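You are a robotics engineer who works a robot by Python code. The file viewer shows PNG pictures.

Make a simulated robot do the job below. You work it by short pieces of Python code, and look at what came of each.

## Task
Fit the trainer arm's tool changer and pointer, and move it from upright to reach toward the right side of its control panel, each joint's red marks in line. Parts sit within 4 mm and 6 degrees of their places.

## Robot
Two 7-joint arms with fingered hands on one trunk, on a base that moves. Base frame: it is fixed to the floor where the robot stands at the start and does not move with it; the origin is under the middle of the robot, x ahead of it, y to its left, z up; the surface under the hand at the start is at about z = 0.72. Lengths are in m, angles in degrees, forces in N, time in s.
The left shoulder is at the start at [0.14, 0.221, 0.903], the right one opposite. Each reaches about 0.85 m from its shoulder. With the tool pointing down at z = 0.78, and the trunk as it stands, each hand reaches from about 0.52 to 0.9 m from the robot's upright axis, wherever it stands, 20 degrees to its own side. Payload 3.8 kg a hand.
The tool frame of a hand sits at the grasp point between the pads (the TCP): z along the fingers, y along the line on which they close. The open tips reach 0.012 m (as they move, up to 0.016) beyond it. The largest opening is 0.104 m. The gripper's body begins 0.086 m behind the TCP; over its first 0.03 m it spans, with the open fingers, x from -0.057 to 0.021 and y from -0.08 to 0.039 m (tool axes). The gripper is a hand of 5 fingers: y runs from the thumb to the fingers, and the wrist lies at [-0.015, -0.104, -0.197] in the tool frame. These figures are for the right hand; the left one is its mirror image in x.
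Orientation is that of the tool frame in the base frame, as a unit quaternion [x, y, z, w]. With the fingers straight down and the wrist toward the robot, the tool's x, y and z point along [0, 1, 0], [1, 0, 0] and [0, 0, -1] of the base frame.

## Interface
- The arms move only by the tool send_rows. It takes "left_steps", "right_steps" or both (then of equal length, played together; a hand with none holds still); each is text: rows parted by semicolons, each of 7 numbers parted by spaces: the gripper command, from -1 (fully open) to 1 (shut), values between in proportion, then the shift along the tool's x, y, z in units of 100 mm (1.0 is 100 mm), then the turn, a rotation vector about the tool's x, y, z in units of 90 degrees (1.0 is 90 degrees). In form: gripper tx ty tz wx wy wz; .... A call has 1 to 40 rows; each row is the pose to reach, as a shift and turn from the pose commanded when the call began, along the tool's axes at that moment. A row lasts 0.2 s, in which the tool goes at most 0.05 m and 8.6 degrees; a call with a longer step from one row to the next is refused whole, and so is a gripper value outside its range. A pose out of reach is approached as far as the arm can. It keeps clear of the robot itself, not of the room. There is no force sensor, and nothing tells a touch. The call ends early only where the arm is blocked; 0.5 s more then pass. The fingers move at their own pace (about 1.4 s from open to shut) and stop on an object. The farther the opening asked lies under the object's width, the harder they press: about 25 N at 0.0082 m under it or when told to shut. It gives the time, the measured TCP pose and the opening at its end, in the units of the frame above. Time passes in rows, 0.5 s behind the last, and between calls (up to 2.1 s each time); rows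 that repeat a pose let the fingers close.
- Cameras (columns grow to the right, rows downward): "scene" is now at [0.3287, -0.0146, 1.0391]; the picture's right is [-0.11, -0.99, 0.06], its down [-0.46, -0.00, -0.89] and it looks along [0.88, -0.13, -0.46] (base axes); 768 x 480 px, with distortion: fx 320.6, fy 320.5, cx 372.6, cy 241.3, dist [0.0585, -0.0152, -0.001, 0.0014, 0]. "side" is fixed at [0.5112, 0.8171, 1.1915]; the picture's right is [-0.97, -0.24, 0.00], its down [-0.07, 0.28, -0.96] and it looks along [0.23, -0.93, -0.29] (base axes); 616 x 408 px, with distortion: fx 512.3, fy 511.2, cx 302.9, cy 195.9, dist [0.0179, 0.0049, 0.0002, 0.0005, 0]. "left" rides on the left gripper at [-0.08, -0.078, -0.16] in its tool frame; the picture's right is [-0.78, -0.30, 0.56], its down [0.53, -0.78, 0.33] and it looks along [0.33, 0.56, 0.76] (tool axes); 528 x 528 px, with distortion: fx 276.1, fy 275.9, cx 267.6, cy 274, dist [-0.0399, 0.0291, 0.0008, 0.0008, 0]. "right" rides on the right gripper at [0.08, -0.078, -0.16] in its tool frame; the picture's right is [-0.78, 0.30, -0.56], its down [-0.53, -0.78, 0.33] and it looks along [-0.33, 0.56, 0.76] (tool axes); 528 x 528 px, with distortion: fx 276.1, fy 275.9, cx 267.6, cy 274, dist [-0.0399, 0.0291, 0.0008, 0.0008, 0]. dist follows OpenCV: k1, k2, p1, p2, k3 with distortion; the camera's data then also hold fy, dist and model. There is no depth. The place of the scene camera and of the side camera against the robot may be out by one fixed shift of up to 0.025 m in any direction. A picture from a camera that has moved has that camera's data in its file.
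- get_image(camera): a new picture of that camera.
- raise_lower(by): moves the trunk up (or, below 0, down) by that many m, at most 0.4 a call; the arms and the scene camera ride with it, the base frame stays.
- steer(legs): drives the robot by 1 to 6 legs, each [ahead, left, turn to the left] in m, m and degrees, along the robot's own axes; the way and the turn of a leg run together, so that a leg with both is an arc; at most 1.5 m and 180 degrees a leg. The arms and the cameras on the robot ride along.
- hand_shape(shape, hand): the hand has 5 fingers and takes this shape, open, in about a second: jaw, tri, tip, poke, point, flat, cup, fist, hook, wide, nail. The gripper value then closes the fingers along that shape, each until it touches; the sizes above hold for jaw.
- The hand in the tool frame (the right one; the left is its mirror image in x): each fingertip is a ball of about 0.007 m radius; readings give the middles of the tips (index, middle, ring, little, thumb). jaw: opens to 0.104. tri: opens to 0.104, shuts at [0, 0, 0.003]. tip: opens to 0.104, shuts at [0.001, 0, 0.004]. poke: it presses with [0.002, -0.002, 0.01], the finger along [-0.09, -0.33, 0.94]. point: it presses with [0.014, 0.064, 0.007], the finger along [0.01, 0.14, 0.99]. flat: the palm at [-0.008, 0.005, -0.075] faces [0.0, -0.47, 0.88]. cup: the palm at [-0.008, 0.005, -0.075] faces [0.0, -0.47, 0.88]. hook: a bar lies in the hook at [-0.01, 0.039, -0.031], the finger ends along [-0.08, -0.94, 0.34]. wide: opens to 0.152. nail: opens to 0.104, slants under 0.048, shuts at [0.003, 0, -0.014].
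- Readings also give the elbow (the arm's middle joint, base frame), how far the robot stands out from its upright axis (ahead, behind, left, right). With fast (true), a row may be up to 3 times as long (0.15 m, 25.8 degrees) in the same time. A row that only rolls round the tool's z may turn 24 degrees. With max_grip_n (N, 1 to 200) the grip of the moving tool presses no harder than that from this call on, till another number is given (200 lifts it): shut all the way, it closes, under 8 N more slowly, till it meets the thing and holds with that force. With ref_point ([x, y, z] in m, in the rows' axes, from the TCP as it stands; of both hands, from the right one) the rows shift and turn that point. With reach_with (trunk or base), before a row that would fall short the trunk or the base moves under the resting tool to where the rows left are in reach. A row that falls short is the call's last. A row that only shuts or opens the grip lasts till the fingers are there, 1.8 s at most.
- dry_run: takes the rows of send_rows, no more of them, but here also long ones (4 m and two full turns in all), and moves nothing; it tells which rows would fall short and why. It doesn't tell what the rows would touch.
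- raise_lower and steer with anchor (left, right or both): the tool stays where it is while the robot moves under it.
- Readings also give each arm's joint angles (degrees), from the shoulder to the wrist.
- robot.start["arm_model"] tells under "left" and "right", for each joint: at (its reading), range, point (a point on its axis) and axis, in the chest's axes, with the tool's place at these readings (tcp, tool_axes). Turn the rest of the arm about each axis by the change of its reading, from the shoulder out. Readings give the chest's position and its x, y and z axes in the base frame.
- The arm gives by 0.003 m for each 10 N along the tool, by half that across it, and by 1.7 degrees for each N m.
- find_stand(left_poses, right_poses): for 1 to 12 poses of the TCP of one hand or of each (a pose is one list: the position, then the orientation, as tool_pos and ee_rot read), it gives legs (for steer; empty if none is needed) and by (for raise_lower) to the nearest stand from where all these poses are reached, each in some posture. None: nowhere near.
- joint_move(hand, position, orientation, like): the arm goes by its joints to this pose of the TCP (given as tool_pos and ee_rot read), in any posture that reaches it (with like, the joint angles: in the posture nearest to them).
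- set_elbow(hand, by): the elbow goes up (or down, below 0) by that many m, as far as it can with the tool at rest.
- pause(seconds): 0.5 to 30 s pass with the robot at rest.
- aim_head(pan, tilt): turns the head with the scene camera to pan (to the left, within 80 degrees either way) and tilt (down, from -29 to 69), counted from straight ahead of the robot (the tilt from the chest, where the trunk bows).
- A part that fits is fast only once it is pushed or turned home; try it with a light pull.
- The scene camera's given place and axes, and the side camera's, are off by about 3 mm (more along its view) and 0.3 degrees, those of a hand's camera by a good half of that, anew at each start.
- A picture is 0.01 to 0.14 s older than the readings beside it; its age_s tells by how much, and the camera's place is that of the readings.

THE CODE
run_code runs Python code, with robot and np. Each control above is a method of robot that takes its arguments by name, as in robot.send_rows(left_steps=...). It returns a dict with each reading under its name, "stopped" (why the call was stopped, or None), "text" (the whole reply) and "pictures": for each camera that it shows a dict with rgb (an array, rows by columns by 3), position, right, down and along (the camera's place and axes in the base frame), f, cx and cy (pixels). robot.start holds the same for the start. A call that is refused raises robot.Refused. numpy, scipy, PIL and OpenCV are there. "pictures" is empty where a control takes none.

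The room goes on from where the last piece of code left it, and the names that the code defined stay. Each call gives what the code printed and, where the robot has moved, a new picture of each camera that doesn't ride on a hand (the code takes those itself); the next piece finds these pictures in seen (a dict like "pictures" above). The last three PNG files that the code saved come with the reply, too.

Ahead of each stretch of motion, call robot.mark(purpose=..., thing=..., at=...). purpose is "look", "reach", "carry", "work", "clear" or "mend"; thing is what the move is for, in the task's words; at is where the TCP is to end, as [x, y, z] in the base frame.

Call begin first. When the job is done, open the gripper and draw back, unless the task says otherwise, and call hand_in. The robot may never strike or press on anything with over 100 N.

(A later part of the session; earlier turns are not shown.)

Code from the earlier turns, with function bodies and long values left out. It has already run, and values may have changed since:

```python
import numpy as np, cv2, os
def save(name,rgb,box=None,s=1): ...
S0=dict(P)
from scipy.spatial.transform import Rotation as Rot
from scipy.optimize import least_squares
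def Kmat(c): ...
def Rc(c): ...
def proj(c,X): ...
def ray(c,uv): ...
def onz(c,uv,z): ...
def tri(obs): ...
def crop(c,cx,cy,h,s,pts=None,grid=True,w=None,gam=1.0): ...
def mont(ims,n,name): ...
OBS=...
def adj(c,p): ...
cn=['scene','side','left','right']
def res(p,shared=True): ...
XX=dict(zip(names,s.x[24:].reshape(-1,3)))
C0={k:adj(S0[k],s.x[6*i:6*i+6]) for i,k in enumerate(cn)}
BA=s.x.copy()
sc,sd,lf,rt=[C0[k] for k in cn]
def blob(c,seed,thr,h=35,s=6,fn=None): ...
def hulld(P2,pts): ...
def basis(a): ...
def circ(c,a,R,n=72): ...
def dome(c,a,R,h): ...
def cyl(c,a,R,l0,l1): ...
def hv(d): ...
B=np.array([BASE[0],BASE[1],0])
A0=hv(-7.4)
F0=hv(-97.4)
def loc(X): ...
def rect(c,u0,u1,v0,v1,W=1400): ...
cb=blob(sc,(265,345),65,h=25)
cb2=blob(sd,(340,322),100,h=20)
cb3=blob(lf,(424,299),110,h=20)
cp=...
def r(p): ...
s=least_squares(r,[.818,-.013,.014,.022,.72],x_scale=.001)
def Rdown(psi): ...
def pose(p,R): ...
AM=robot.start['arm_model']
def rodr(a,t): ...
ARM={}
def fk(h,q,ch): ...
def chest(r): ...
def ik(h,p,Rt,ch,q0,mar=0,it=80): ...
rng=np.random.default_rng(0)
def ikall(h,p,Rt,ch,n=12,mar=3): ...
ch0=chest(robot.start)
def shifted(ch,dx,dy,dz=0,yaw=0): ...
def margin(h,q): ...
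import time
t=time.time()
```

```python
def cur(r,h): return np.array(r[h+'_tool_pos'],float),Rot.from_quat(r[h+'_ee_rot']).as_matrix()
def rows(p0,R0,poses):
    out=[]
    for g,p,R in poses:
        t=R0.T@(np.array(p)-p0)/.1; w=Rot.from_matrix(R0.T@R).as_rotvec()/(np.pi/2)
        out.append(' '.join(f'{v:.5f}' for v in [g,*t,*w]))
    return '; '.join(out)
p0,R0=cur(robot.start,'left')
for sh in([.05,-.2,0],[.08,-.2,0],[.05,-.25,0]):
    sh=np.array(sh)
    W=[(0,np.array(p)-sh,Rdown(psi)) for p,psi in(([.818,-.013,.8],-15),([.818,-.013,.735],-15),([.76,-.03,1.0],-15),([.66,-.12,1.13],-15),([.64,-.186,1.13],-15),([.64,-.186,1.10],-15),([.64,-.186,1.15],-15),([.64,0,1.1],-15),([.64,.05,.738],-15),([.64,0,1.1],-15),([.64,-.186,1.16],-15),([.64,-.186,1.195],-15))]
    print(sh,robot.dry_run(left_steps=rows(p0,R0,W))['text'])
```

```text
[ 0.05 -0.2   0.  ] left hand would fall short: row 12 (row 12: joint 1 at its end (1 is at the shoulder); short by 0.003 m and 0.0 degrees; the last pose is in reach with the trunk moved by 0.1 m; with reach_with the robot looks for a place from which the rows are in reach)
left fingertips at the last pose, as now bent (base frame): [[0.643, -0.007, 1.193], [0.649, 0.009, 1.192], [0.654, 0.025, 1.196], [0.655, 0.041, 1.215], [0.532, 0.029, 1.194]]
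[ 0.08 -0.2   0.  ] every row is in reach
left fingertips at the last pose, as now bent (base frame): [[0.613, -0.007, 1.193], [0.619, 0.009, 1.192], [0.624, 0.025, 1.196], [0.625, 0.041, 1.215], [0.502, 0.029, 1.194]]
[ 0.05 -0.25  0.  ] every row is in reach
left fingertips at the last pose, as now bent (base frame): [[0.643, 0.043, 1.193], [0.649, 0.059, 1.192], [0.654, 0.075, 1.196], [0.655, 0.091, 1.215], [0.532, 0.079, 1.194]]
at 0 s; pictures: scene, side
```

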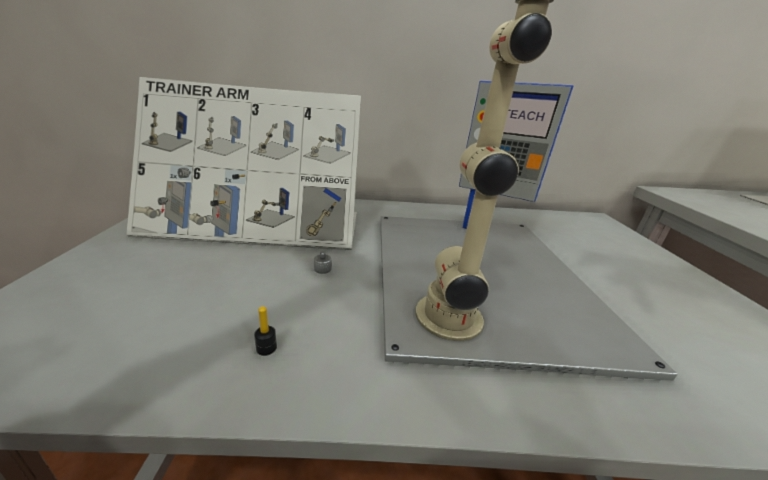

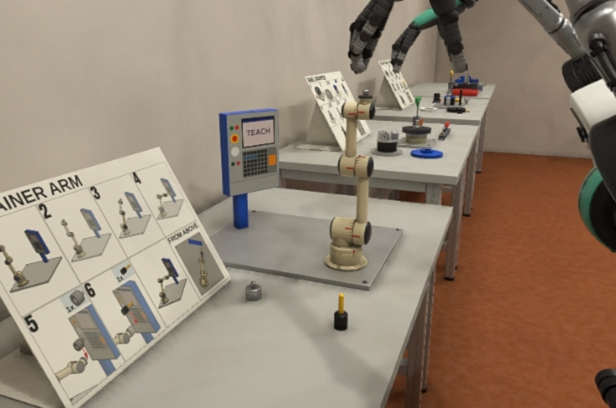

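```python
ZS,ZE,ZW=.8047,.9447,1.0547
def linkT(k,q):
    # k: 0 turret,1 upper arm,2 forearm,3 last link ; maps start-pose points to now
    R=np.eye(3);t=np.zeros(3)
    for i in range(k+1):
        ax=np.array([0,0,1.]) if i==0 else A0; c=B+[0,0,[0,ZS,ZE,ZW][i]]
        Ri=rodr(ax,np.radians(q[i])); t=t+R@(c-Ri@c); R=R@Ri
    return R,t
def W(a,f,z): return B+a*A0+f*F0+np.array([0,0,z])
def Rside(phi,xup):
    z=hv(phi); x=np.array([0,0,1. if xup else -1.]); return np.c_[x,np.cross(z,x),z]
ch=shifted(ch0,.05,-.25)
path=[(0,0,0,0),(0,0,20,0),(0,0,40,0),(0,15,60,0),(0,30,75,0),(20,30,75,0),(40,30,75,0),(60,30,75,0)]
for h,phi,xup in(('left',-97,0),('left',-70,0),('left',-50,0),('left',-30,0),('right',-7,0),('right',30,1),('right',50,1)):
    print(h,phi); q=ARM[h]['at']
    for qq in path:
        R,t=linkT(2,qq); p=R@W(-.007,0,1.005)+t; Rt=R@Rside(phi,xup)
        q2,e=ik(h,p,Rt,ch,q,2,200)
        if e>1e-3:
            o,b=ikall(h,p,Rt,ch,8); 
            if o: q2=min(o,key=lambda z:abs(z-q).sum()); e=-1
        q=q2; pts=fk(h,q,ch)[2]
        print('  ',qq[:3],round(e,3),np.round(q).astype(int),'elb',pts[3].round(2),'wr',pts[5].round(2))
```

```text
left -97
   (0, 0, 0) 0.0 [ 93  58 -46 109 117 -29  61] elb [0.35 0.21 0.85] wr [0.59 0.02 0.99]
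   (0, 0, 20) 0.0 [111  55 -56 106 105 -45  68] elb [0.38 0.2  0.9 ] wr [ 0.58 -0.01  1.05]
   (0, 0, 40) 0.0 [123  48 -62 102  95 -61  69] elb [0.4  0.17 0.94] wr [ 0.58 -0.05  1.11]
   (0, 15, 60) 0.0 [138  26 -75  93  83 -84  67] elb [0.44 0.07 1.01] wr [ 0.56 -0.2   1.14]
   (0, 30, 75) 0.0 [145   6 -87  82  76 -97  60] elb [ 0.45 -0.03  1.04] wr [ 0.54 -0.34  1.1 ]
   (20, 30, 75) 0.0 [ 145   -7  -92   58   75 -103   65] elb [ 0.45 -0.09  1.03] wr [ 0.6  -0.38  1.1 ]
   (40, 30, 75) 0.008 [ 141  -21  -90   26   66 -107   64] elb [ 0.43 -0.16  1.01] wr [ 0.66 -0.38  1.1 ]
   (60, 30, 75) 0.039 [ 139  -21  -90   19   62 -109   75] elb [ 0.43 -0.16  1.  ] wr [ 0.69 -0.35  1.1 ]
left -70
   (0, 0, 0) 0.0 [104  65 -58 129  36 -35 147] elb [0.34 0.22 0.88] wr [ 0.5  -0.04  0.99]
   (0, 0, 20) 0.0 [117  61 -65 126  49 -46 124] elb [0.36 0.21 0.91] wr [ 0.5  -0.06  1.03]
   (0, 0, 40) 0.0 [126  54 -70 123  55 -58 107] elb [0.38 0.19 0.94] wr [ 0.49 -0.1   1.06]
   (0, 15, 60) 0.0 [138  33 -80 116  53 -79  89] elb [0.43 0.11 1.  ] wr [ 0.48 -0.21  1.07]
   (0, 30, 75) 0.0 [144  15 -90 108  51 -91  75] elb [0.45 0.02 1.03] wr [ 0.46 -0.31  1.04]
   (20, 30, 75) 0.0 [ 144    1  -94   86   52 -101   80] elb [ 0.45 -0.05  1.03] wr [ 0.52 -0.37  1.04]
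   (40, 30, 75) 0.0 [ 142  -12  -99   57   53 -107   80] elb [ 0.45 -0.12  1.01] wr [ 0.59 -0.42  1.04]
   (60, 30, 75) 0.021 [ 134  -21  -90   33   36 -112   76] elb [ 0.44 -0.16  0.97] wr [ 0.65 -0.41  1.03]
left -50
   (0, 0, 0) 0.0 [114  57 -69 135  18 -67 165] elb [0.37 0.2  0.9 ] wr [ 0.46 -0.11  0.99]
   (0, 0, 20) 0.0 [122  53 -73 134  23 -71 146] elb [0.39 0.19 0.93] wr [ 0.46 -0.12  1.01]
   (0, 0, 40) 0.0 [128  49 -78 132  26 -75 128] elb [0.4  0.17 0.95] wr [ 0.45 -0.15  1.02]
   (0, 15, 60) 0.0 [137  33 -88 126  26 -85 104] elb [0.44 0.1  0.99] wr [ 0.44 -0.23  1.01]
   (0, 30, 75) 0.0 [143  19 -98 120  27 -91  86] elb [0.45 0.04 1.02] wr [ 0.43 -0.29  0.97]
   (20, 30, 75) 0.0 [ 141    4  -99   99   31 -104   87] elb [ 0.46 -0.04  1.02] wr [ 0.48 -0.36  0.97]
   (40, 30, 75) 0.0 [ 139   -9 -102   72   33 -111   85] elb [ 0.46 -0.1   1.  ] wr [ 0.55 -0.42  0.97]
   (60, 30, 75) 0.009 [ 130  -21  -97   41   22 -113   77] elb [ 0.45 -0.16  0.95] wr [ 0.63 -0.43  0.97]
left -30
   (0, 0, 0) 0.0 [122  41 -76 132  12 -99 170] elb [0.43 0.14 0.93] wr [ 0.44 -0.18  0.99]
   (0, 0, 20) 0.0 [128  39 -84 132   9 -99 155] elb [0.43 0.13 0.95] wr [ 0.44 -0.2   0.98]
   (0, 0, 40) 0.0 [133  37 -91 131   6 -98 141] elb [0.43 0.12 0.97] wr [ 0.44 -0.2   0.97]
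   (0, 15, 60) 0.0 [ 140   27 -103  128    2  -97  118] elb [0.45 0.08 1.  ] wr [ 0.43 -0.25  0.93]
   (0, 30, 75) 0.0 [ 146   18 -113  125    2  -94  100] elb [0.45 0.03 1.03] wr [ 0.43 -0.27  0.89]
   (20, 30, 75) 0.0 [ 141    4 -110  105   11 -106   95] elb [ 0.46 -0.04  1.01] wr [ 0.47 -0.35  0.89]
   (40, 30, 75) 0.0 [ 137   -8 -111   81   17 -113   89] elb [ 0.46 -0.1   0.99] wr [ 0.54 -0.4   0.89]
   (60, 30, 75) -1 [ 107  -20  -74   47  -39 -110   61] elb [ 0.45 -0.16  0.86] wr [ 0.62 -0.44  0.89]
right -7
   (0, 0, 0) -1 [ 155   30 -102  122 -155   56 -169] elb [ 0.41 -0.59  1.06] wr [ 0.46 -0.27  1.02]
   (0, 0, 20) -1 [ 57 -18 -30 127  -7 -60 -71] elb [ 0.35 -0.37  0.68] wr [ 0.45 -0.29  0.98]
   (0, 0, 40) 0.0 [ 44 -21 -30 129 -12 -40 -60] elb [ 0.29 -0.35  0.65] wr [ 0.45 -0.29  0.93]
   (0, 15, 60) 0.0 [ 28 -21 -29 130 -51 -12   1] elb [ 0.22 -0.35  0.64] wr [ 0.45 -0.3   0.86]
   (0, 30, 75) 0.0 [  26  -13  -32  124 -113  -33   91] elb [ 0.21 -0.39  0.62] wr [ 0.46 -0.28  0.8 ]
   (20, 30, 75) 0.0 [ 30 -12 -18 123 -84  -7  83] elb [ 0.23 -0.4   0.62] wr [ 0.5  -0.35  0.8 ]
   (40, 30, 75) 0.0 [ 44   7 -17 113 -58  -1  90] elb [ 0.3  -0.5   0.63] wr [ 0.56 -0.4   0.8 ]
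   (60, 30, 75) 0.0 [ 57  10 -16  95 -48  19  97] elb [ 0.36 -0.51  0.66] wr [ 0.64 -0.42  0.8 ]
right 30
   (0, 0, 0) -1 [ 67 -19 -42 115 -49 -86 117] elb [ 0.38 -0.36  0.71] wr [ 0.44 -0.2   0.99]
   (0, 0, 20) 0.0 [ 61 -20 -41 119 -52 -81 134] elb [ 0.35 -0.35  0.69] wr [ 0.44 -0.21  0.97]
   (0, 0, 40) 0.0 [ 54 -21 -41 121 -54 -76 153] elb [ 0.33 -0.35  0.67] wr [ 0.44 -0.22  0.96]
   (0, 15, 60) -1 [ 41 -20 -39 127 124  66   5] elb [ 0.28 -0.35  0.65] wr [ 0.44 -0.25  0.92]
   (0, 30, 75) 0.0 [ 30 -21 -37 129 122  56  35] elb [ 0.23 -0.35  0.64] wr [ 0.43 -0.26  0.88]
   (20, 30, 75) -1 [ 134   44 -110  131   -2  -72  -60] elb [ 0.41 -0.66  0.96] wr [ 0.47 -0.34  0.88]
   (40, 30, 75) 0.0 [ 132   52 -110  122  -14  -37  -54] elb [ 0.39 -0.69  0.94] wr [ 0.54 -0.4   0.88]
   (60, 30, 75) 0.0 [111  51 -86 104 -37  -1 -42] elb [ 0.4  -0.68  0.88] wr [ 0.62 -0.43  0.88]
right 50
   (0, 0, 0) -1 [106  26 -64 124   6 -84 157] elb [ 0.46 -0.58  0.86] wr [ 0.46 -0.27  0.99]
   (0, 0, 20) 0.0 [ 91  25 -58 127 -11 -79 170] elb [ 0.44 -0.57  0.79] wr [ 0.46 -0.28  0.95]
   (0, 0, 40) 0.0 [ 62   8 -44 127 -33 -64 170] elb [ 0.37 -0.49  0.68] wr [ 0.46 -0.28  0.91]
   (0, 15, 60) -1 [ 124   30 -106  125  -21 -101  -96] elb [ 0.46 -0.59  0.92] wr [ 0.46 -0.27  0.85]
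   (0, 30, 75) 0.0 [ 111   26 -101  120  -30 -110  -71] elb [ 0.46 -0.57  0.87] wr [ 0.46 -0.25  0.81]
   (20, 30, 75) 0.0 [ 114   39 -104  122  -33  -82  -58] elb [ 0.43 -0.63  0.88] wr [ 0.49 -0.32  0.81]
   (40, 30, 75) 0.0 [ 117   45 -105  115  -45  -54  -39] elb [ 0.42 -0.66  0.89] wr [ 0.55 -0.37  0.81]
   (60, 30, 75) 0.0 [ 114   44 -101  100  -78  -34   -2] elb [ 0.42 -0.65  0.88] wr [ 0.62 -0.4   0.81]
at 0 s; pictures: none, as the robot has not moved
```

```python
robot.mark(purpose='reach',thing='tool changer',at=[0.818,-0.013,0.735])
r=robot.raise_lower(by=0.1)
print(r['text'])
```

```text
clock: 1.8
left_tool_pos: [0.5487, 0.1589, 1.2542]
left_ee_rot: [0.707, 0.707, -0.001, -0.001]
left_finger_gap: 0.1035
left_shape: jaw
left_fingertips: [[-0.0062, 0.0582, 0.0027], [0.0111, 0.0593, 0.0039], [0.0273, 0.0601, 0.0004], [0.0435, 0.0576, -0.019], [0.0, -0.0593, 0.0019]]
left_joint angles: [139.6, 26.2, -59.0, 66.7, 74.1, -115.0, 35.9]
left_elbow: [0.3132, 0.3281, 1.1913]
right_tool_pos: [0.5359, -0.2846, 1.2295]
right_ee_rot: [0.707, 0.707, 0.0, 0.0]
right_finger_gap: 0.1035
right_shape: jaw
right_fingertips: [[0.006, 0.0587, 0.003], [-0.0102, 0.059, 0.004], [-0.0281, 0.0587, 0.0002], [-0.0433, 0.0564, -0.0191], [0.0, -0.0594, 0.0024]]
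right_joint angles: [2.3, 138.8, 47.7, 75.2, 120.8, -84.7, 21.7]
right_elbow: [0.1683, -0.3964, 1.2518]
trunk travel left (down, up): [-0.125, 0.331]
robot x, y, heading: [-0.0021, 0.0029, 0.3]
stands out: [0.623, 0.316, 0.407, 0.474]
chest position: [0.0556, 0.0004, 1.0407]
chest axes: [[0.9579, 0.0001, -0.2872], [0.0, 1.0, 0.0002], [0.2872, -0.0002, 0.9579]]
head pan, tilt: [-7.3, -0.1]
at 2 s; pictures: scene, side
```

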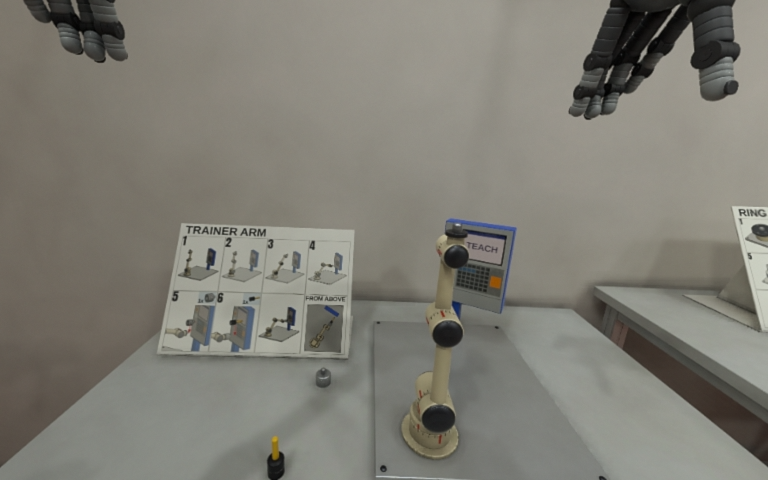

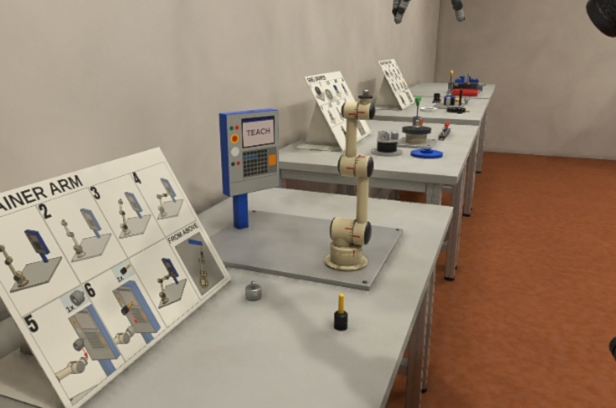

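```python
S1=dict(seen); S1['left']=robot.get_image(camera='left')['pictures']['left']; S1['right']=robot.get_image(camera='right')['pictures']['right']
print({k:v for k,v in S1['scene'].items() if k!='rgb'})
ch1=chest(r); r1=r
p0,R0=cur(r,'left')
for sh in([.12,-.2,0],[.15,-.22,0],[.12,-.25,0]):
    sh=np.array(sh)
    Wp=[(0,np.array(p)-sh,Rdown(psi)) for p,psi in(([.818,-.013,.8],-15),([.818,-.013,.735],-15),([.76,-.03,1.0],-15),([.66,-.12,1.13],-15),([.64,-.186,1.13],-15),([.64,-.186,1.10],-15),([.64,-.186,1.15],-15),([.64,0,1.1],-15),([.64,.05,.738],-15),([.64,0,1.1],-15),([.64,-.186,1.16],-15),([.64,-.186,1.195],-15))]
    print(sh,robot.dry_run(left_steps=rows(p0,R0,Wp))['text'].split('\n')[0])
    ch=shifted(ch1,*sh[:2]); q=r['left_joint angles']
    for g,p,R in Wp:
        q,e=ik('left',p+sh,R,ch,q,2,200); print('   ',p+sh,round(e,3),np.round(q).astype(int))
ch=shifted(ch1,.15,-.22)
for h,phi,xup in(('left',-97,0),('left',-70,0),('left',-50,0)):
    print(h,phi); q=ARM[h]['at']
    for qq in path:
        R,t=linkT(2,qq); p=R@W(-.007,0,1.005)+t; Rt=R@Rside(phi,xup)
        q,e=ik(h,p,Rt,ch,q,2,200); pts=fk(h,q,ch)[2]
        print('  ',qq[:3],round(e,3),np.round(q).astype(int),'elb',pts[3].round(2),'wr',pts[5].round(2))
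tb=[onz(sc,uv,.72) for uv in((0,433),(380,450),(767,470))]; print('table edge',tb)
```

```text
{'position': array([ 0.2523, -0.0147,  1.1986]), 'right': array([-0.1215, -0.9919,  0.0363]), 'down': array([-0.2863,  0.    , -0.9581]), 'along': array([ 0.9504, -0.1268, -0.284 ]), 'f': 320.6, 'cx': 372.6, 'cy': 241.3, 'fy': 320.5, 'dist': array([ 0.0585, -0.0152, -0.001 ,  0.0014,  0.    ]), 'model': 'radial', 'age_s': 0.03}
[ 0.12 -0.2   0.  ] every row is in reach
    [ 0.818 -0.013  0.8  ] 0.0 [ 89  42 -70  82  62 -62  24]
    [ 0.818 -0.013  0.735] 0.0 [ 84  41 -72  79  58 -55  25]
    [ 0.76 -0.03  1.  ] 0.0 [107  43 -62  90  71 -86  28]
    [ 0.66 -0.12  1.13] 0.0 [ 122   31  -57   93   78 -104   43]
    [ 0.64  -0.186  1.13 ] 0.0 [ 125   23  -59   92   77 -105   51]
    [ 0.64  -0.186  1.1  ] 0.0 [ 121   25  -60   97   76 -103   53]
    [ 0.64  -0.186  1.15 ] 0.0 [ 127   21  -59   88   78 -106   49]
    [0.64 0.   1.1 ] 0.0 [ 114   53  -51  105   83 -103   34]
    [0.64  0.05  0.738] 0.0 [ 69  77 -67 123  54 -52  39]
    [0.64 0.   1.1 ] 0.0 [ 111   51  -47  105   81 -105   34]
    [ 0.64  -0.186  1.16 ] 0.0 [ 126   19  -55   86   75 -109   48]
    [ 0.64  -0.186  1.195] 0.0 [ 130   16  -55   79   76 -110   44]
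[ 0.15 -0.22  0.  ] every row is in reach
    [ 0.818 -0.013  0.8  ] 0.0 [ 87  50 -69  90  62 -62  26]
    [ 0.818 -0.013  0.735] 0.0 [ 82  49 -71  88  58 -55  27]
    [ 0.76 -0.03  1.  ] 0.0 [105  50 -60  98  74 -87  29]
    [ 0.66 -0.12  1.13] 0.0 [ 122   36  -55  100   81 -106   45]
    [ 0.64  -0.186  1.13 ] 0.0 [ 124   27  -57   99   80 -107   54]
    [ 0.64  -0.186  1.1  ] 0.0 [ 121   29  -58  104   79 -105   56]
    [ 0.64  -0.186  1.15 ] 0.0 [ 127   26  -57   96   81 -109   52]
    [0.64 0.   1.1 ] 0.0 [ 113   58  -48  110   87 -104   35]
    [0.64  0.05  0.738] 0.0 [ 67  85 -67 128  54 -48  39]
    [0.64 0.   1.1 ] 0.0 [ 108   56  -42  110   85 -107   34]
    [ 0.64  -0.186  1.16 ] 0.0 [ 125   23  -53   94   78 -112   51]
    [ 0.64  -0.186  1.195] 0.0 [ 130   21  -53   87   79 -113   48]
[ 0.12 -0.25  0.  ] every row is in reach
    [ 0.818 -0.013  0.8  ] 0.0 [ 88  47 -68  81  66 -60  17]
    [ 0.818 -0.013  0.735] 0.0 [ 83  46 -70  78  63 -53  18]
    [ 0.76 -0.03  1.  ] 0.0 [106  49 -60  90  74 -85  22]
    [ 0.66 -0.12  1.13] 0.0 [ 121   39  -56   95   80 -104   38]
    [ 0.64  -0.186  1.13 ] 0.0 [ 123   31  -58   96   80 -105   47]
    [ 0.64  -0.186  1.1  ] 0.0 [ 120   33  -59  101   78 -103   49]
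    [ 0.64  -0.186  1.15 ] 0.0 [ 126   29  -57   93   80 -106   46]
    [0.64 0.   1.1 ] 0.0 [ 113   59  -50  104   86 -101   27]
    [0.64  0.05  0.738] 0.0 [ 69  84 -68 120  61 -46  30]
    [0.64 0.   1.1 ] 0.0 [ 108   57  -43  104   83 -104   27]
    [ 0.64  -0.186  1.16 ] 0.0 [ 123   26  -52   91   76 -111   44]
    [ 0.64  -0.186  1.195] 0.0 [ 128   23  -52   83   76 -112   41]
left -97
   (0, 0, 0) 0.0 [ 64  65 -51 124 119 -12  47] elb [0.36 0.26 0.95] wr [0.59 0.02 0.99]
   (0, 0, 20) 0.0 [ 95  65 -73 125  88 -24  79] elb [0.39 0.26 1.01] wr [ 0.58 -0.01  1.05]
   (0, 0, 40) 0.0 [105  57 -75 124  79 -45  84] elb [0.43 0.23 1.03] wr [ 0.58 -0.05  1.11]
   (0, 15, 60) 0.0 [120  29 -83 113  71 -77  86] elb [0.51 0.12 1.09] wr [ 0.56 -0.2   1.14]
   (0, 30, 75) 0.0 [126   3 -94  97  70 -94  79] elb [ 0.52 -0.01  1.12] wr [ 0.54 -0.34  1.1 ]
   (20, 30, 75) 0.0 [ 125   -6  -97   77   72 -101   86] elb [ 0.52 -0.06  1.12] wr [ 0.6  -0.38  1.1 ]
   (40, 30, 75) 0.0 [ 123  -14  -99   54   74 -106   89] elb [ 0.51 -0.1   1.1 ] wr [ 0.67 -0.39  1.1 ]
   (60, 30, 75) 0.009 [ 116  -21  -91   31   63 -113   90] elb [ 0.5  -0.13  1.07] wr [ 0.73 -0.37  1.1 ]
left -70
   (0, 0, 0) 0.0 [ 72  67 -64 141  -5 -38 170] elb [0.37 0.26 0.96] wr [ 0.5  -0.04  0.99]
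   (0, 0, 20) 0.0 [ 88  63 -71 142  15 -48 143] elb [0.4  0.25 0.99] wr [ 0.5  -0.06  1.03]
   (0, 0, 40) 0.0 [ 99  55 -76 140  27 -62 124] elb [0.44 0.22 1.01] wr [ 0.49 -0.1   1.06]
   (0, 15, 60) 0.0 [112  28 -86 129  33 -88 103] elb [0.51 0.11 1.06] wr [ 0.48 -0.21  1.07]
   (0, 30, 75) 0.0 [ 118    7  -96  115   36 -101   89] elb [0.53 0.01 1.09] wr [ 0.46 -0.31  1.04]
   (20, 30, 75) 0.0 [ 117   -4  -96   94   39 -110   93] elb [ 0.53 -0.05  1.08] wr [ 0.52 -0.37  1.04]
   (40, 30, 75) 0.0 [ 119  -14 -102   70   49 -113   97] elb [ 0.51 -0.1   1.08] wr [ 0.59 -0.42  1.04]
   (60, 30, 75) 0.014 [ 120  -21 -110   48   60 -113   99] elb [ 0.5  -0.13  1.08] wr [ 0.66 -0.41  1.04]
left -50
   (0, 0, 0) 0.016 [ 72  50 -69 142 -16 -74 167] elb [0.42 0.21 0.92] wr [ 0.47 -0.11  0.98]
   (0, 0, 20) 0.012 [ 78  45 -71 142 -10 -81 145] elb [0.45 0.19 0.93] wr [ 0.47 -0.13  1.  ]
   (0, 0, 40) 0.002 [ 85  41 -75 142  -5 -87 127] elb [0.47 0.17 0.95] wr [ 0.46 -0.15  1.02]
   (0, 15, 60) 0.0 [  96   24  -87  133   -4 -100  101] elb [0.52 0.09 0.98] wr [ 0.44 -0.23  1.01]
   (0, 30, 75) 0.0 [ 102   10  -98  122   -1 -106   82] elb [0.54 0.02 1.  ] wr [ 0.43 -0.29  0.97]
   (20, 30, 75) 0.0 [ 120   -6 -108  101   26 -113  101] elb [ 0.53 -0.06  1.08] wr [ 0.48 -0.36  0.97]
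   (40, 30, 75) 0.0 [ 126  -20 -118   76   47 -112  107] elb [ 0.5  -0.12  1.1 ] wr [ 0.55 -0.42  0.97]
   (60, 30, 75) 0.028 [ 122  -21 -120   60   52 -113  104] elb [ 0.5  -0.13  1.09] wr [ 0.63 -0.41  0.98]
table edge [array([0.557 , 0.2598, 0.72  ]), array([ 0.5096, -0.0714,  0.72  ]), array([ 0.4689, -0.4204,  0.72  ])]
at 2 s; pictures: scene, side
```

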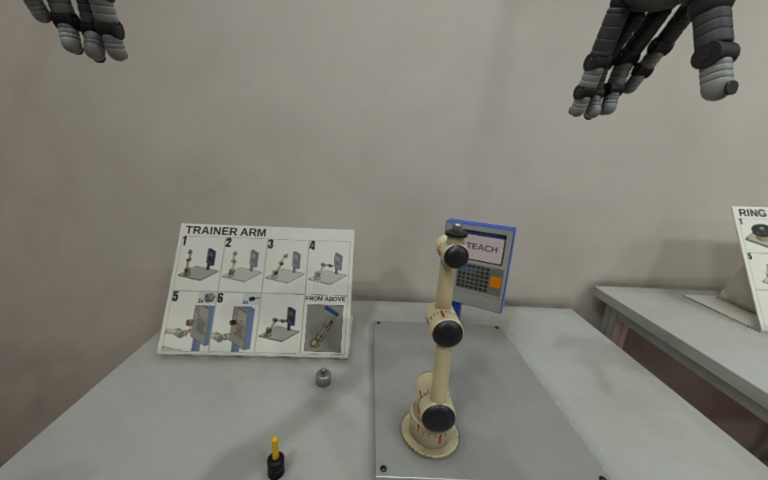

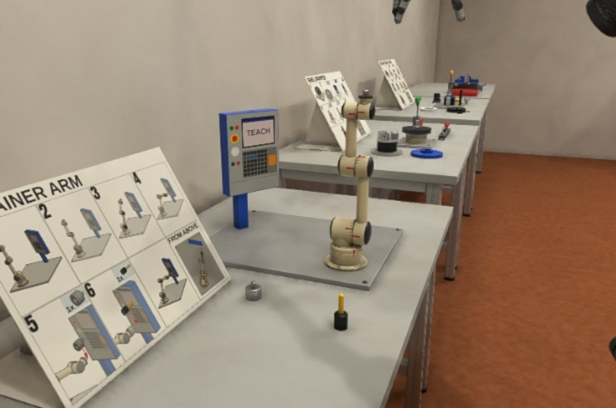

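```python
robot.mark(purpose='reach',thing='tool changer',at=[0.818,-0.013,0.735])
r=robot.steer(legs=[[0.07,-0.22,0]])
print(r['stopped'])
r=robot.aim_head(pan=10,tilt=13)
print(r['text'])
S2={k:robot.get_image(camera=k)['pictures'][k] for k in cn}
save('a.png',S2['left']['rgb'],None,2); save('b.png',S2['right']['rgb'],None,2)
```

```text
None
clock: 5.3
left_tool_pos: [0.6158, -0.0605, 1.2569]
left_ee_rot: [0.706, 0.708, -0.001, 0.001]
left_finger_gap: 0.1035
left_shape: jaw
left_fingertips: [[-0.0062, 0.0582, 0.0027], [0.0111, 0.0593, 0.0039], [0.0273, 0.0601, 0.0004], [0.0435, 0.0576, -0.019], [0.0, -0.0593, 0.0019]]
left_joint angles: [139.8, 26.2, -59.0, 66.5, 74.0, -115.0, 35.8]
left_elbow: [0.382, 0.1078, 1.1931]
right_tool_pos: [0.6054, -0.5035, 1.2337]
right_ee_rot: [0.706, 0.708, -0.001, 0.001]
right_finger_gap: 0.1035
right_shape: jaw
right_fingertips: [[0.006, 0.0587, 0.003], [-0.0102, 0.059, 0.004], [-0.0281, 0.0587, 0.0002], [-0.0433, 0.0564, -0.0191], [0.0, -0.0594, 0.0024]]
right_joint angles: [2.3, 138.9, 47.8, 75.0, 120.9, -84.9, 21.7]
right_elbow: [0.2404, -0.6162, 1.2555]
trunk travel left (down, up): [-0.123, 0.333]
robot x, y, heading: [0.0702, -0.2188, 0.1]
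stands out: [0.621, 0.376, 0.406, 0.473]
chest position: [0.1248, -0.2211, 1.0403]
chest axes: [[0.9584, 0.0027, -0.2856], [-0.0028, 1.0, 0.0], [0.2856, 0.0008, 0.9584]]
head pan, tilt: [9.9, 13.1]
at 5 s; pictures: scene, side, a.png, b.png
```

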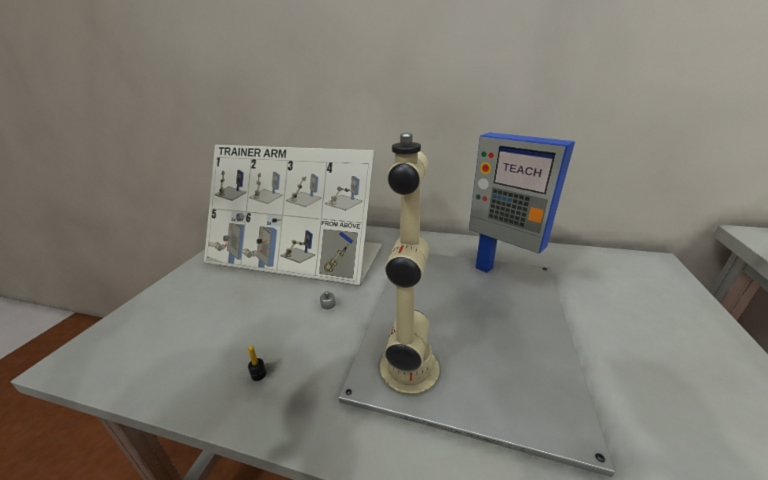

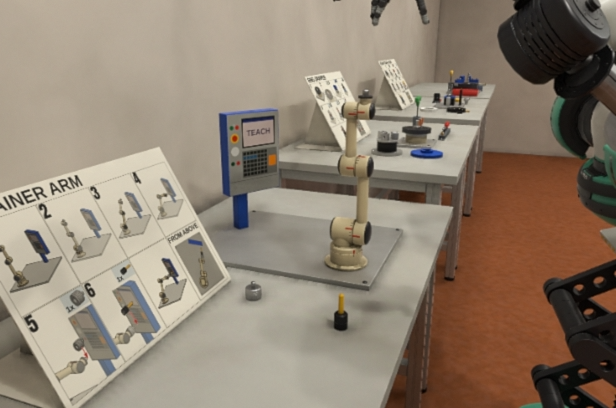

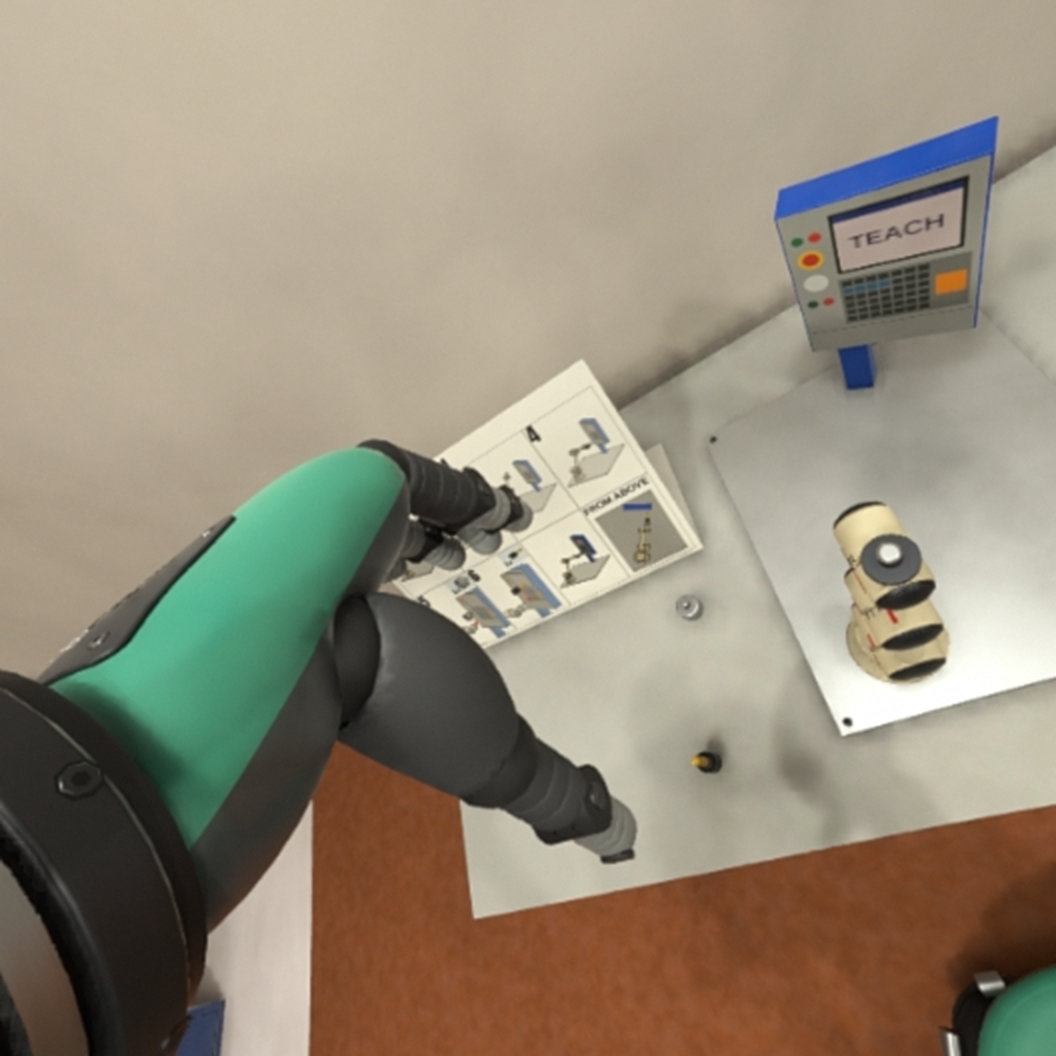

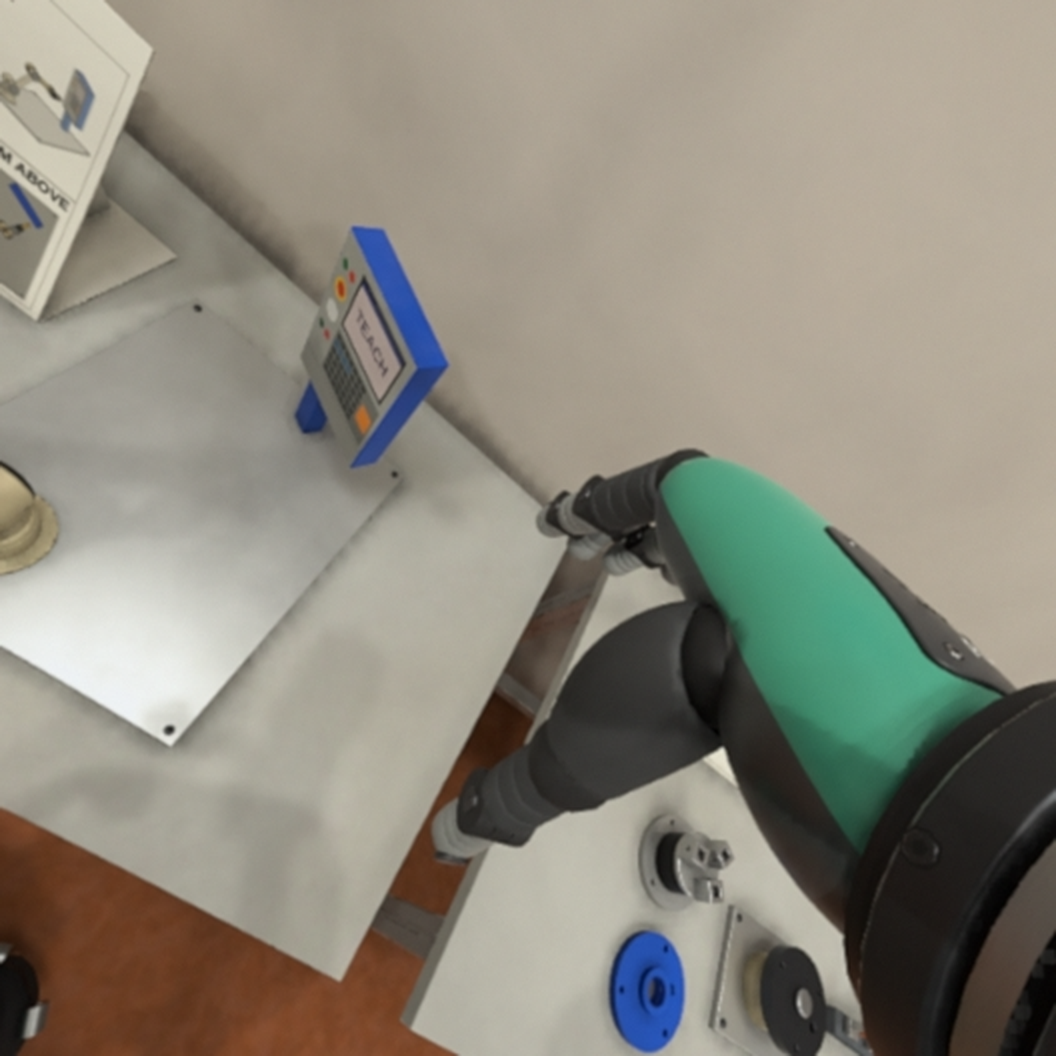

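```python
def A_(c,k): i=cn.index(k); return adj(c,BA[6*i:6*i+6])
ims=[];lab=[]
for S,k,ns in((S2,'scene',['sNL','sNR','sFR','chg','ptr','flg','shTR','shBR','pTL','pTR']),(S2,'left',['sNL','sFL','chg','ptr','flg','shTR','shBR','pTL']),(S2,'right',['sNR','sFL','sFR','shTR']),(S1,'right',['sNL','sNR','flg'])):
    c=A_(S[k],k)
    for n in ns:
        uv=proj(c,XX[n])[0]; ims.append(crop(c,*uv,15,10,pts=[uv])); print(k,n,uv.round(1))
mont(ims,5,'a.png')
```

```text
scene sNL [347.7 391.2]
scene sNR [597.8 456.7]
scene sFR [543.4 268.2]
scene chg [325.7 291.9]
scene ptr [249.9 347.7]
scene flg [403.  133.8]
scene shTR [373.1 149.5]
scene shBR [359.3 284.4]
scene pTL [479.  136.1]
scene pTR [564.4 146.2]
left sNL [423.2 359.6]
left sFL [355.9 218.7]
left chg [341.3 300.6]
left ptr [347.2 379.1]
left flg [443.4 275.2]
left shTR [290.9 178. ]
left shBR [351.4 272.4]
left pTL [387.4 108.4]
right sNR [ 83.9 364.6]
right sFL [ 98.1 153.3]
right sFR [196.6 236.4]
right shTR [75.4 23.7]
right sNL [ 74.  292.4]
right sNR [196.  375.5]
right flg [160.8 227.1]
at 5 s; pictures: a.png
```

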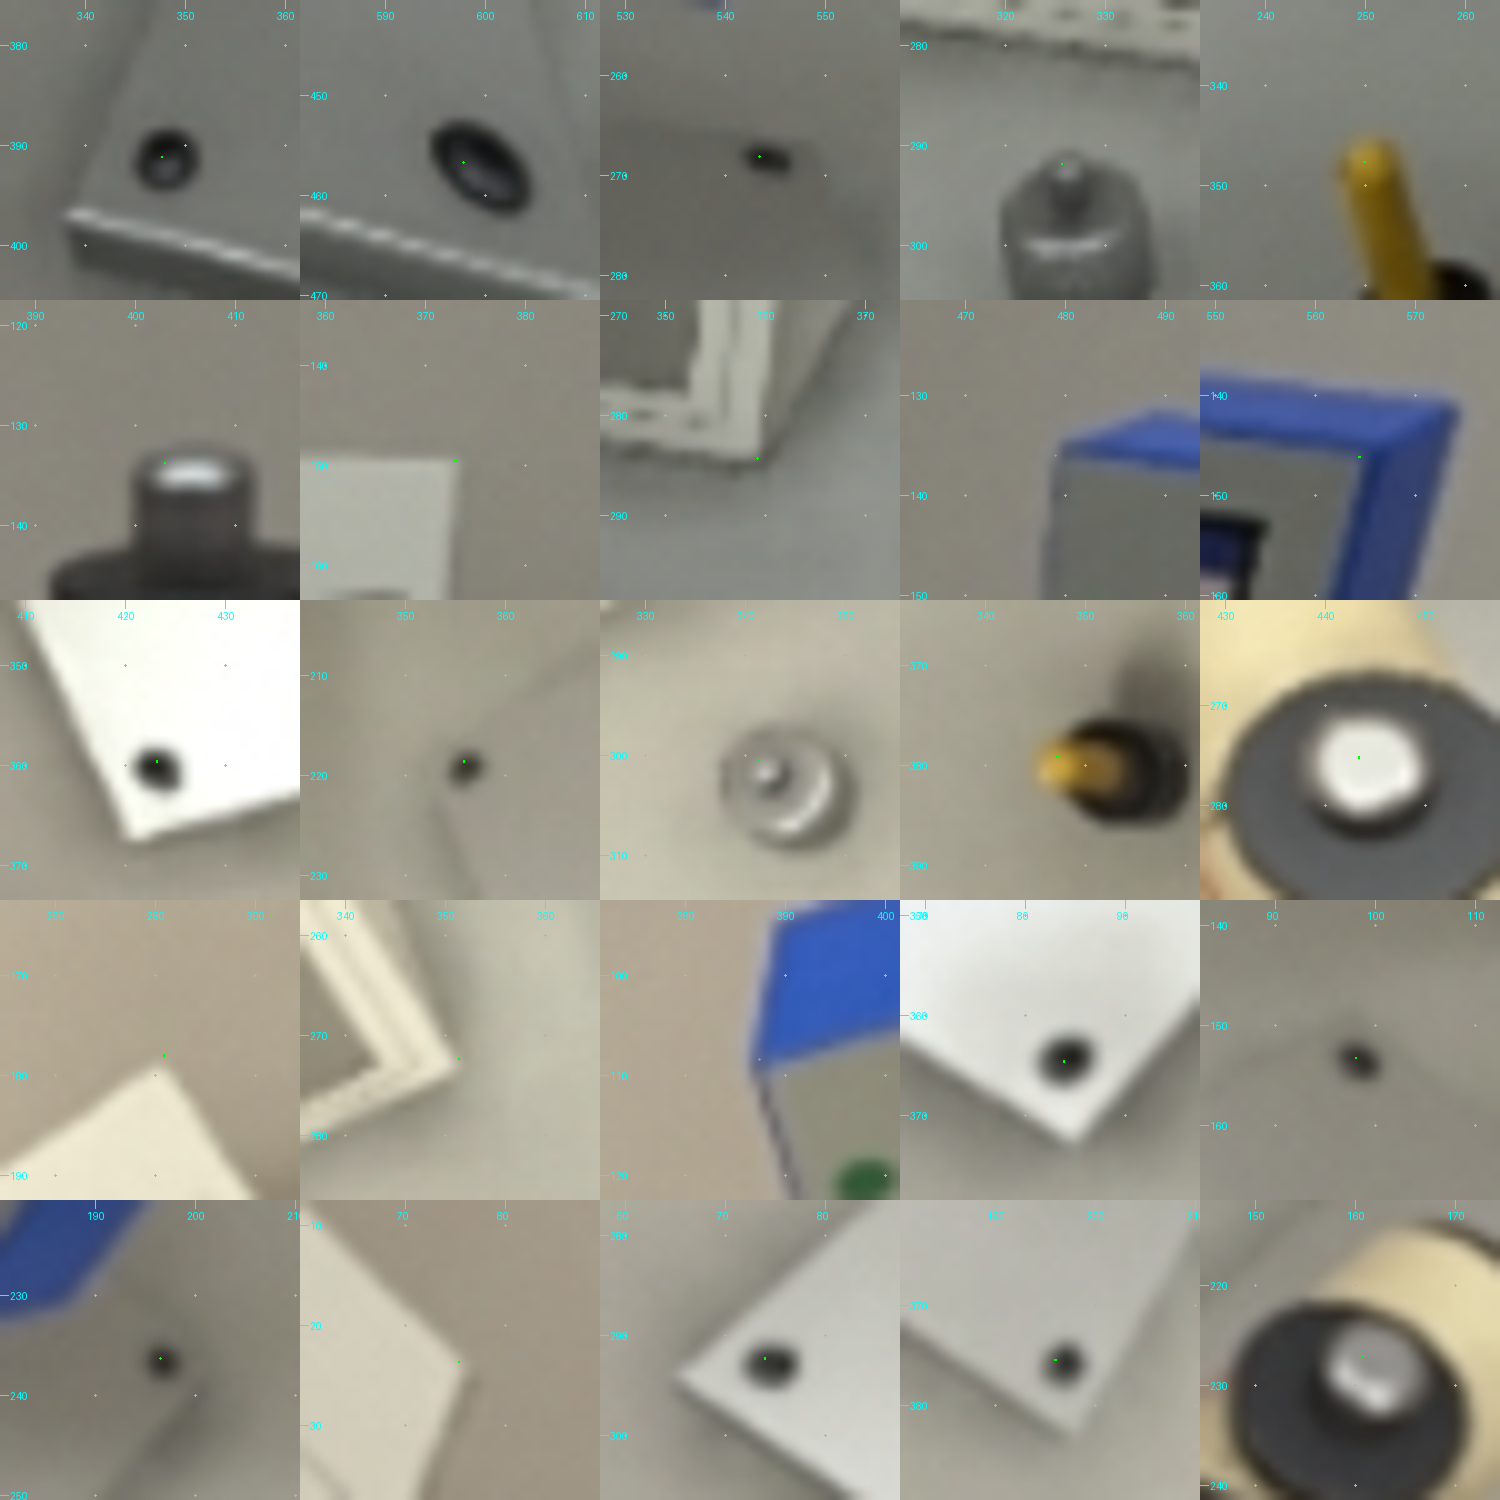

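```python
VIEWS={'scene0':('scene',S0['scene']),'side0':('side',S0['side']),'left0':('left',S0['left']),'right0':('right',S0['right']),
'scene2':('scene',S2['scene']),'left2':('left',S2['left']),'right2':('right',S2['right']),'right1':('right',S1['right'])}
O2={n:{k+'0':uv for k,uv in o.items()} for n,o in OBS.items()}
def addobs(v,**d):
    for n,uv in d.items(): O2.setdefault(n,{})[v]=uv
addobs('scene2',sNL=(348.2,391.5),sNR=(599.6,457.2),sFR=(544.2,268.5),chg=(326.2,292.1),ptr=(250.2,347.5),flg=(405.8,133.6),shTR=(373.6,149.5),shBR=(359.6,284.3),pTL=(479.6,135.2),pTR=(565,145.8))
addobs('left2',sNL=(423.2,360.5),sFL=(356.1,219.3),chg=(341.8,301.7),ptr=(347.2,380.2),flg=(444.2,275.9),shTR=(290.7,179),shBR=(351.5,273.3),pTL=(387.2,109.6))
addobs('right2',sNR=(84.1,364.5),sFL=(98.4,153.6),sFR=(196.8,236.7),shTR=(76.2,23.9))
addobs('right1',sNL=(74.6,293.1),sNR=(196.9,376),flg=(161.8,227.4))
def adjc(c,p,w=np.zeros(3)):
    c=dict(c); R=Rc(c).T; c['position']=c['position']+R@p[:3]+w
    R2=R@Rot.from_rotvec(p[3:6]).as_matrix(); c['right'],c['down'],c['along']=R2.T; return c
def bundle():
    global XX,CV,CAL
    ns=list(O2); vs=list(VIEWS); nv=len(vs)
    def cams(p):
        return {v:adjc(VIEWS[v][1],p[6*cn.index(VIEWS[v][0]):][:6]+p[27+6*i:][:6],p[24:27] if VIEWS[v][0]=='scene' else np.zeros(3)) for i,v in enumerate(vs)}
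    idx={v:[j for j,n in enumerate(ns) if v in O2[n]] for v in vs}; uvs={v:np.array([O2[ns[j]][v] for j in idx[v]]) for v in vs}
    def res(p):
        cs=cams(p); X=p[27+6*nv:].reshape(-1,3); r=[((proj(cs[v],X[idx[v]])-uvs[v])/.35).ravel() for v in vs]
        for i in range(4): r+=[p[6*i:6*i+3]/(.012 if i<2 else .002),p[6*i+3:6*i+6]/np.radians(.3 if i<2 else .2)]
        r.append(p[24:27]/.012)
        for i in range(nv): r+=[p[27+6*i:][:3]/.0004,p[30+6*i:][:3]/np.radians(.05)]
        z=X[:4,2]; r.append((z-z.mean())/.0003)
        return np.concatenate(r)
    X0=np.array([XX[n] if n in XX else tri([(VIEWS[v][1],uv) for v,uv in O2[n].items()])[0] for n in ns])
    s=least_squares(res,np.r_[np.zeros(27+6*nv),X0.ravel()],x_scale=.001)
    XX=dict(zip(ns,s.x[27+6*nv:].reshape(-1,3))); CV=cams(s.x); CAL=s.x[:27].copy()
    for i,k in enumerate(cn): print(k,s.x[6*i:6*i+3],np.degrees(s.x[6*i+3:6*i+6]))
    print('scene world shift',s.x[24:27],'cost',s.cost)
    for n in ns: print(n,XX[n],max(abs(proj(CV[v],XX[n])[0]-uv).max() for v,uv in O2[n].items()).round(1))
bundle()
def cal(c,k): return adjc(c,CAL[6*cn.index(k):][:6],CAL[24:27] if k=='scene' else np.zeros(3))
robot.mark(purpose='reach',thing='tool changer',at=[0.818,-0.013,0.735])
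r=robot.hand_shape(shape='tri',hand='left'); print(r['left_fingertips'],r['left_finger_gap'])
```

```text
scene [0.0033 0.0045 0.0061] [-0.0057  0.4136  0.0738]
side [-0.0018  0.0068  0.007 ] [-0.0142  0.0723 -0.0198]
left [0.0002 0.0007 0.0005] [-0.0442 -0.0988  0.0551]
right [ 0.0008 -0.0005 -0.0008] [ 0.0825 -0.0804 -0.0412]
scene world shift [ 0.0052 -0.0058 -0.0072] cost 20.435136881287114
sNL [ 0.6188 -0.1035  0.7332] 0.4
sNR [ 0.5779 -0.4165  0.7332] 0.2
sFL [ 1.017  -0.1548  0.7332] 0.2
sFR [ 0.9757 -0.4677  0.7332] 0.2
chg [ 0.8169 -0.0126  0.7534] 0.3
ptr [0.6391 0.0512 0.7821] 0.2
flg [ 0.6397 -0.1853  1.0963] 0.2
shTL [1.0874 0.3308 0.9873] 0.2
shTR [ 1.0316 -0.0865  0.9866] 0.3
shBR [ 0.8839 -0.0669  0.7262] 0.5
pTL [ 0.9744 -0.2986  1.0227] 0.5
pTR [ 0.8853 -0.4149  1.0222] 0.3
pBL [ 0.9754 -0.2997  0.826 ] 0.3
pBR [ 0.8844 -0.4145  0.8262] 0.1
[[-0.0077, 0.0584, 0.0035], [0.0087, 0.0587, 0.0037], [0.0254, -0.0071, -0.0527], [0.0365, -0.0082, -0.0561], [0.0003, -0.0592, 0.0019]] 0.102
at 6 s; pictures: scene, side
```

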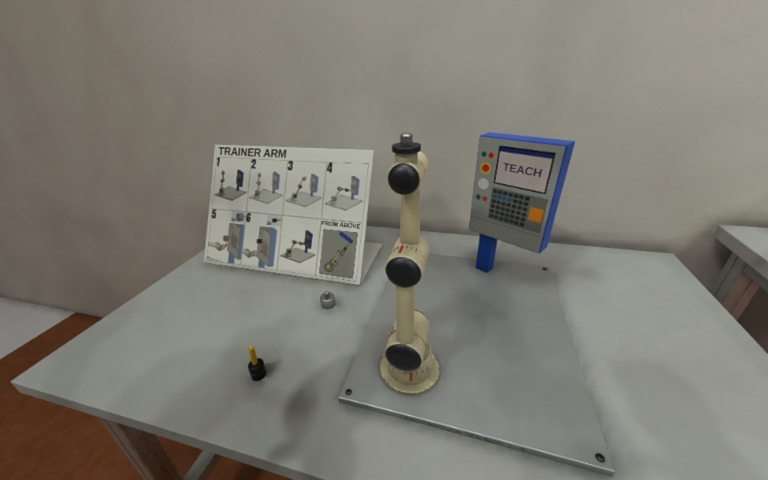

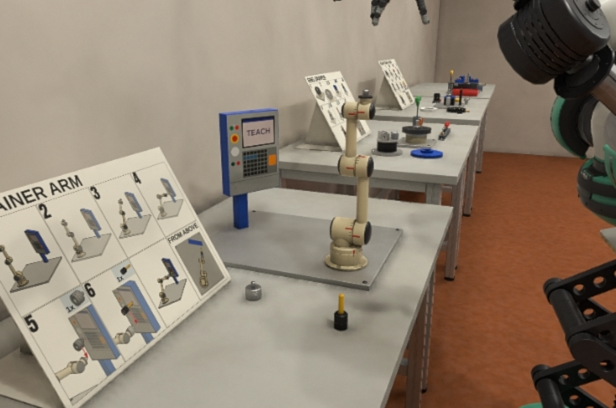

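```python
from scipy.interpolate import CubicSpline, PchipInterpolator
LAST={'r':r}; GR={'left':-1.,'right':-1.}
def gval(w): return float(np.clip(1-2*w/.104,-1,1))
def plan(p0,R0,way,g0,g1,vmax=.042,wmax=7.5,ease=True):
    Ps=np.array([p0]+[np.array(w[0],float) for w in way]); Rs=[R0]+[w[1] for w in way]
    rv=np.array([Rot.from_matrix(R0.T@R).as_rotvec() for R in Rs])
    d=[max(np.linalg.norm(Ps[i+1]-Ps[i])/vmax,np.degrees(Rot.from_matrix(Rs[i].T@Rs[i+1]).magnitude())/wmax,1e-3) for i in range(len(way))]
    s=np.r_[0,np.cumsum(d)]; f=PchipInterpolator(s,np.c_[Ps,rv])
    u=np.linspace(0,s[-1],600); Y=f(u); RR=Rot.from_rotvec(Y[:,3:])
    ds=np.maximum(np.linalg.norm(np.diff(Y[:,:3],axis=0),axis=1)/vmax,np.degrees((RR[:-1].inv()*RR[1:]).magnitude())/wmax)
    c=np.r_[0,np.cumsum(ds)]; L=c[-1]
    n=max(1,int(np.ceil(L-1e-6)))
    while True:
        w=np.ones(n)
        if ease and n>=4: w[0]=.5;w[-1]=.35;w[-2]=.7
        if w.sum()>=L-1e-6: break
        n+=1
    t=np.cumsum(w)/w.sum(); Yk=f(np.interp(t*L,c,u))
    return [(g0+(g1-g0)*min(1,1.5*(i+1)/n),y[:3],R0@Rot.from_rotvec(y[3:]).as_matrix()) for i,y in enumerate(Yk)]
def send(h,poses,p0,R0,dry=False,**kw):
    txt=rows(p0,R0,poses)
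    if dry: return robot.dry_run(**{h+'_steps':txt})['text'].split('\n')[0]
    r=robot.send_rows(**{h+'_steps':txt},**kw); LAST['r']=r; GR[h]=poses[-1][0]
    p,R=cur(r,h); print(f"t={r['clock']} n={len(poses)} stopped={r['stopped']} pos={p} err={(p-poses[-1][1])*1000} rot={np.degrees(Rot.from_matrix(R@poses[-1][2].T).as_rotvec()).round(1)} gap={r[h+'_finger_gap']} q={r[h+'_joint angles']}")
    return r
CMD={}
def go(h,way,g=None,dry=False,sync=False,vmax=.042,wmax=7.5,ease=True,**kw):
    p0,R0=cur(LAST['r'],h) if (sync or h not in CMD) else CMD[h]
    ps=plan(p0,R0,way,GR[h],GR[h] if g is None else g,vmax,wmax,ease)
    out=send(h,ps,p0,R0,dry,**kw)
    if not dry: CMD[h]=cur(out,h) if out['stopped'] else (ps[-1][1],ps[-1][2])
    return out
def snap(*ks): return {k:cal(robot.get_image(camera=k)['pictures'][k],k) for k in ks}
way=[([.75,.005,1.02],Rdown(-10)),([.817,-.0126,.785],Rdown(-15))]
print(go('left',way,gval(.055),dry=True))
robot.mark(purpose='reach',thing='tool changer',at=[0.817,-0.0126,0.737])
r=go('left',way,gval(.055)); print(r['left_fingertips'],r['chest position'])
S3=snap('left','scene','side')
save('a.png',S3['left']['rgb'],None,2)
```

```text
every row is in reach
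t=9.7 n=15 stopped=None pos=[ 0.8161 -0.0124  0.7833] err=[-0.9  0.2 -1.7] rot=[ 0.2 -0.   0.3] gap=0.0543 q=[94.2, 35.5, -76.5, 63.1, 69.8, -54.8, 13.9]
[[-0.0082, 0.034, 0.0038], [0.009, 0.0342, 0.0037], [0.0254, -0.0071, -0.0548], [0.0362, -0.008, -0.0626], [0.0002, -0.0353, 0.0032]] [0.1246, -0.2211, 1.0408]
at 10 s; pictures: scene, side, a.png
```

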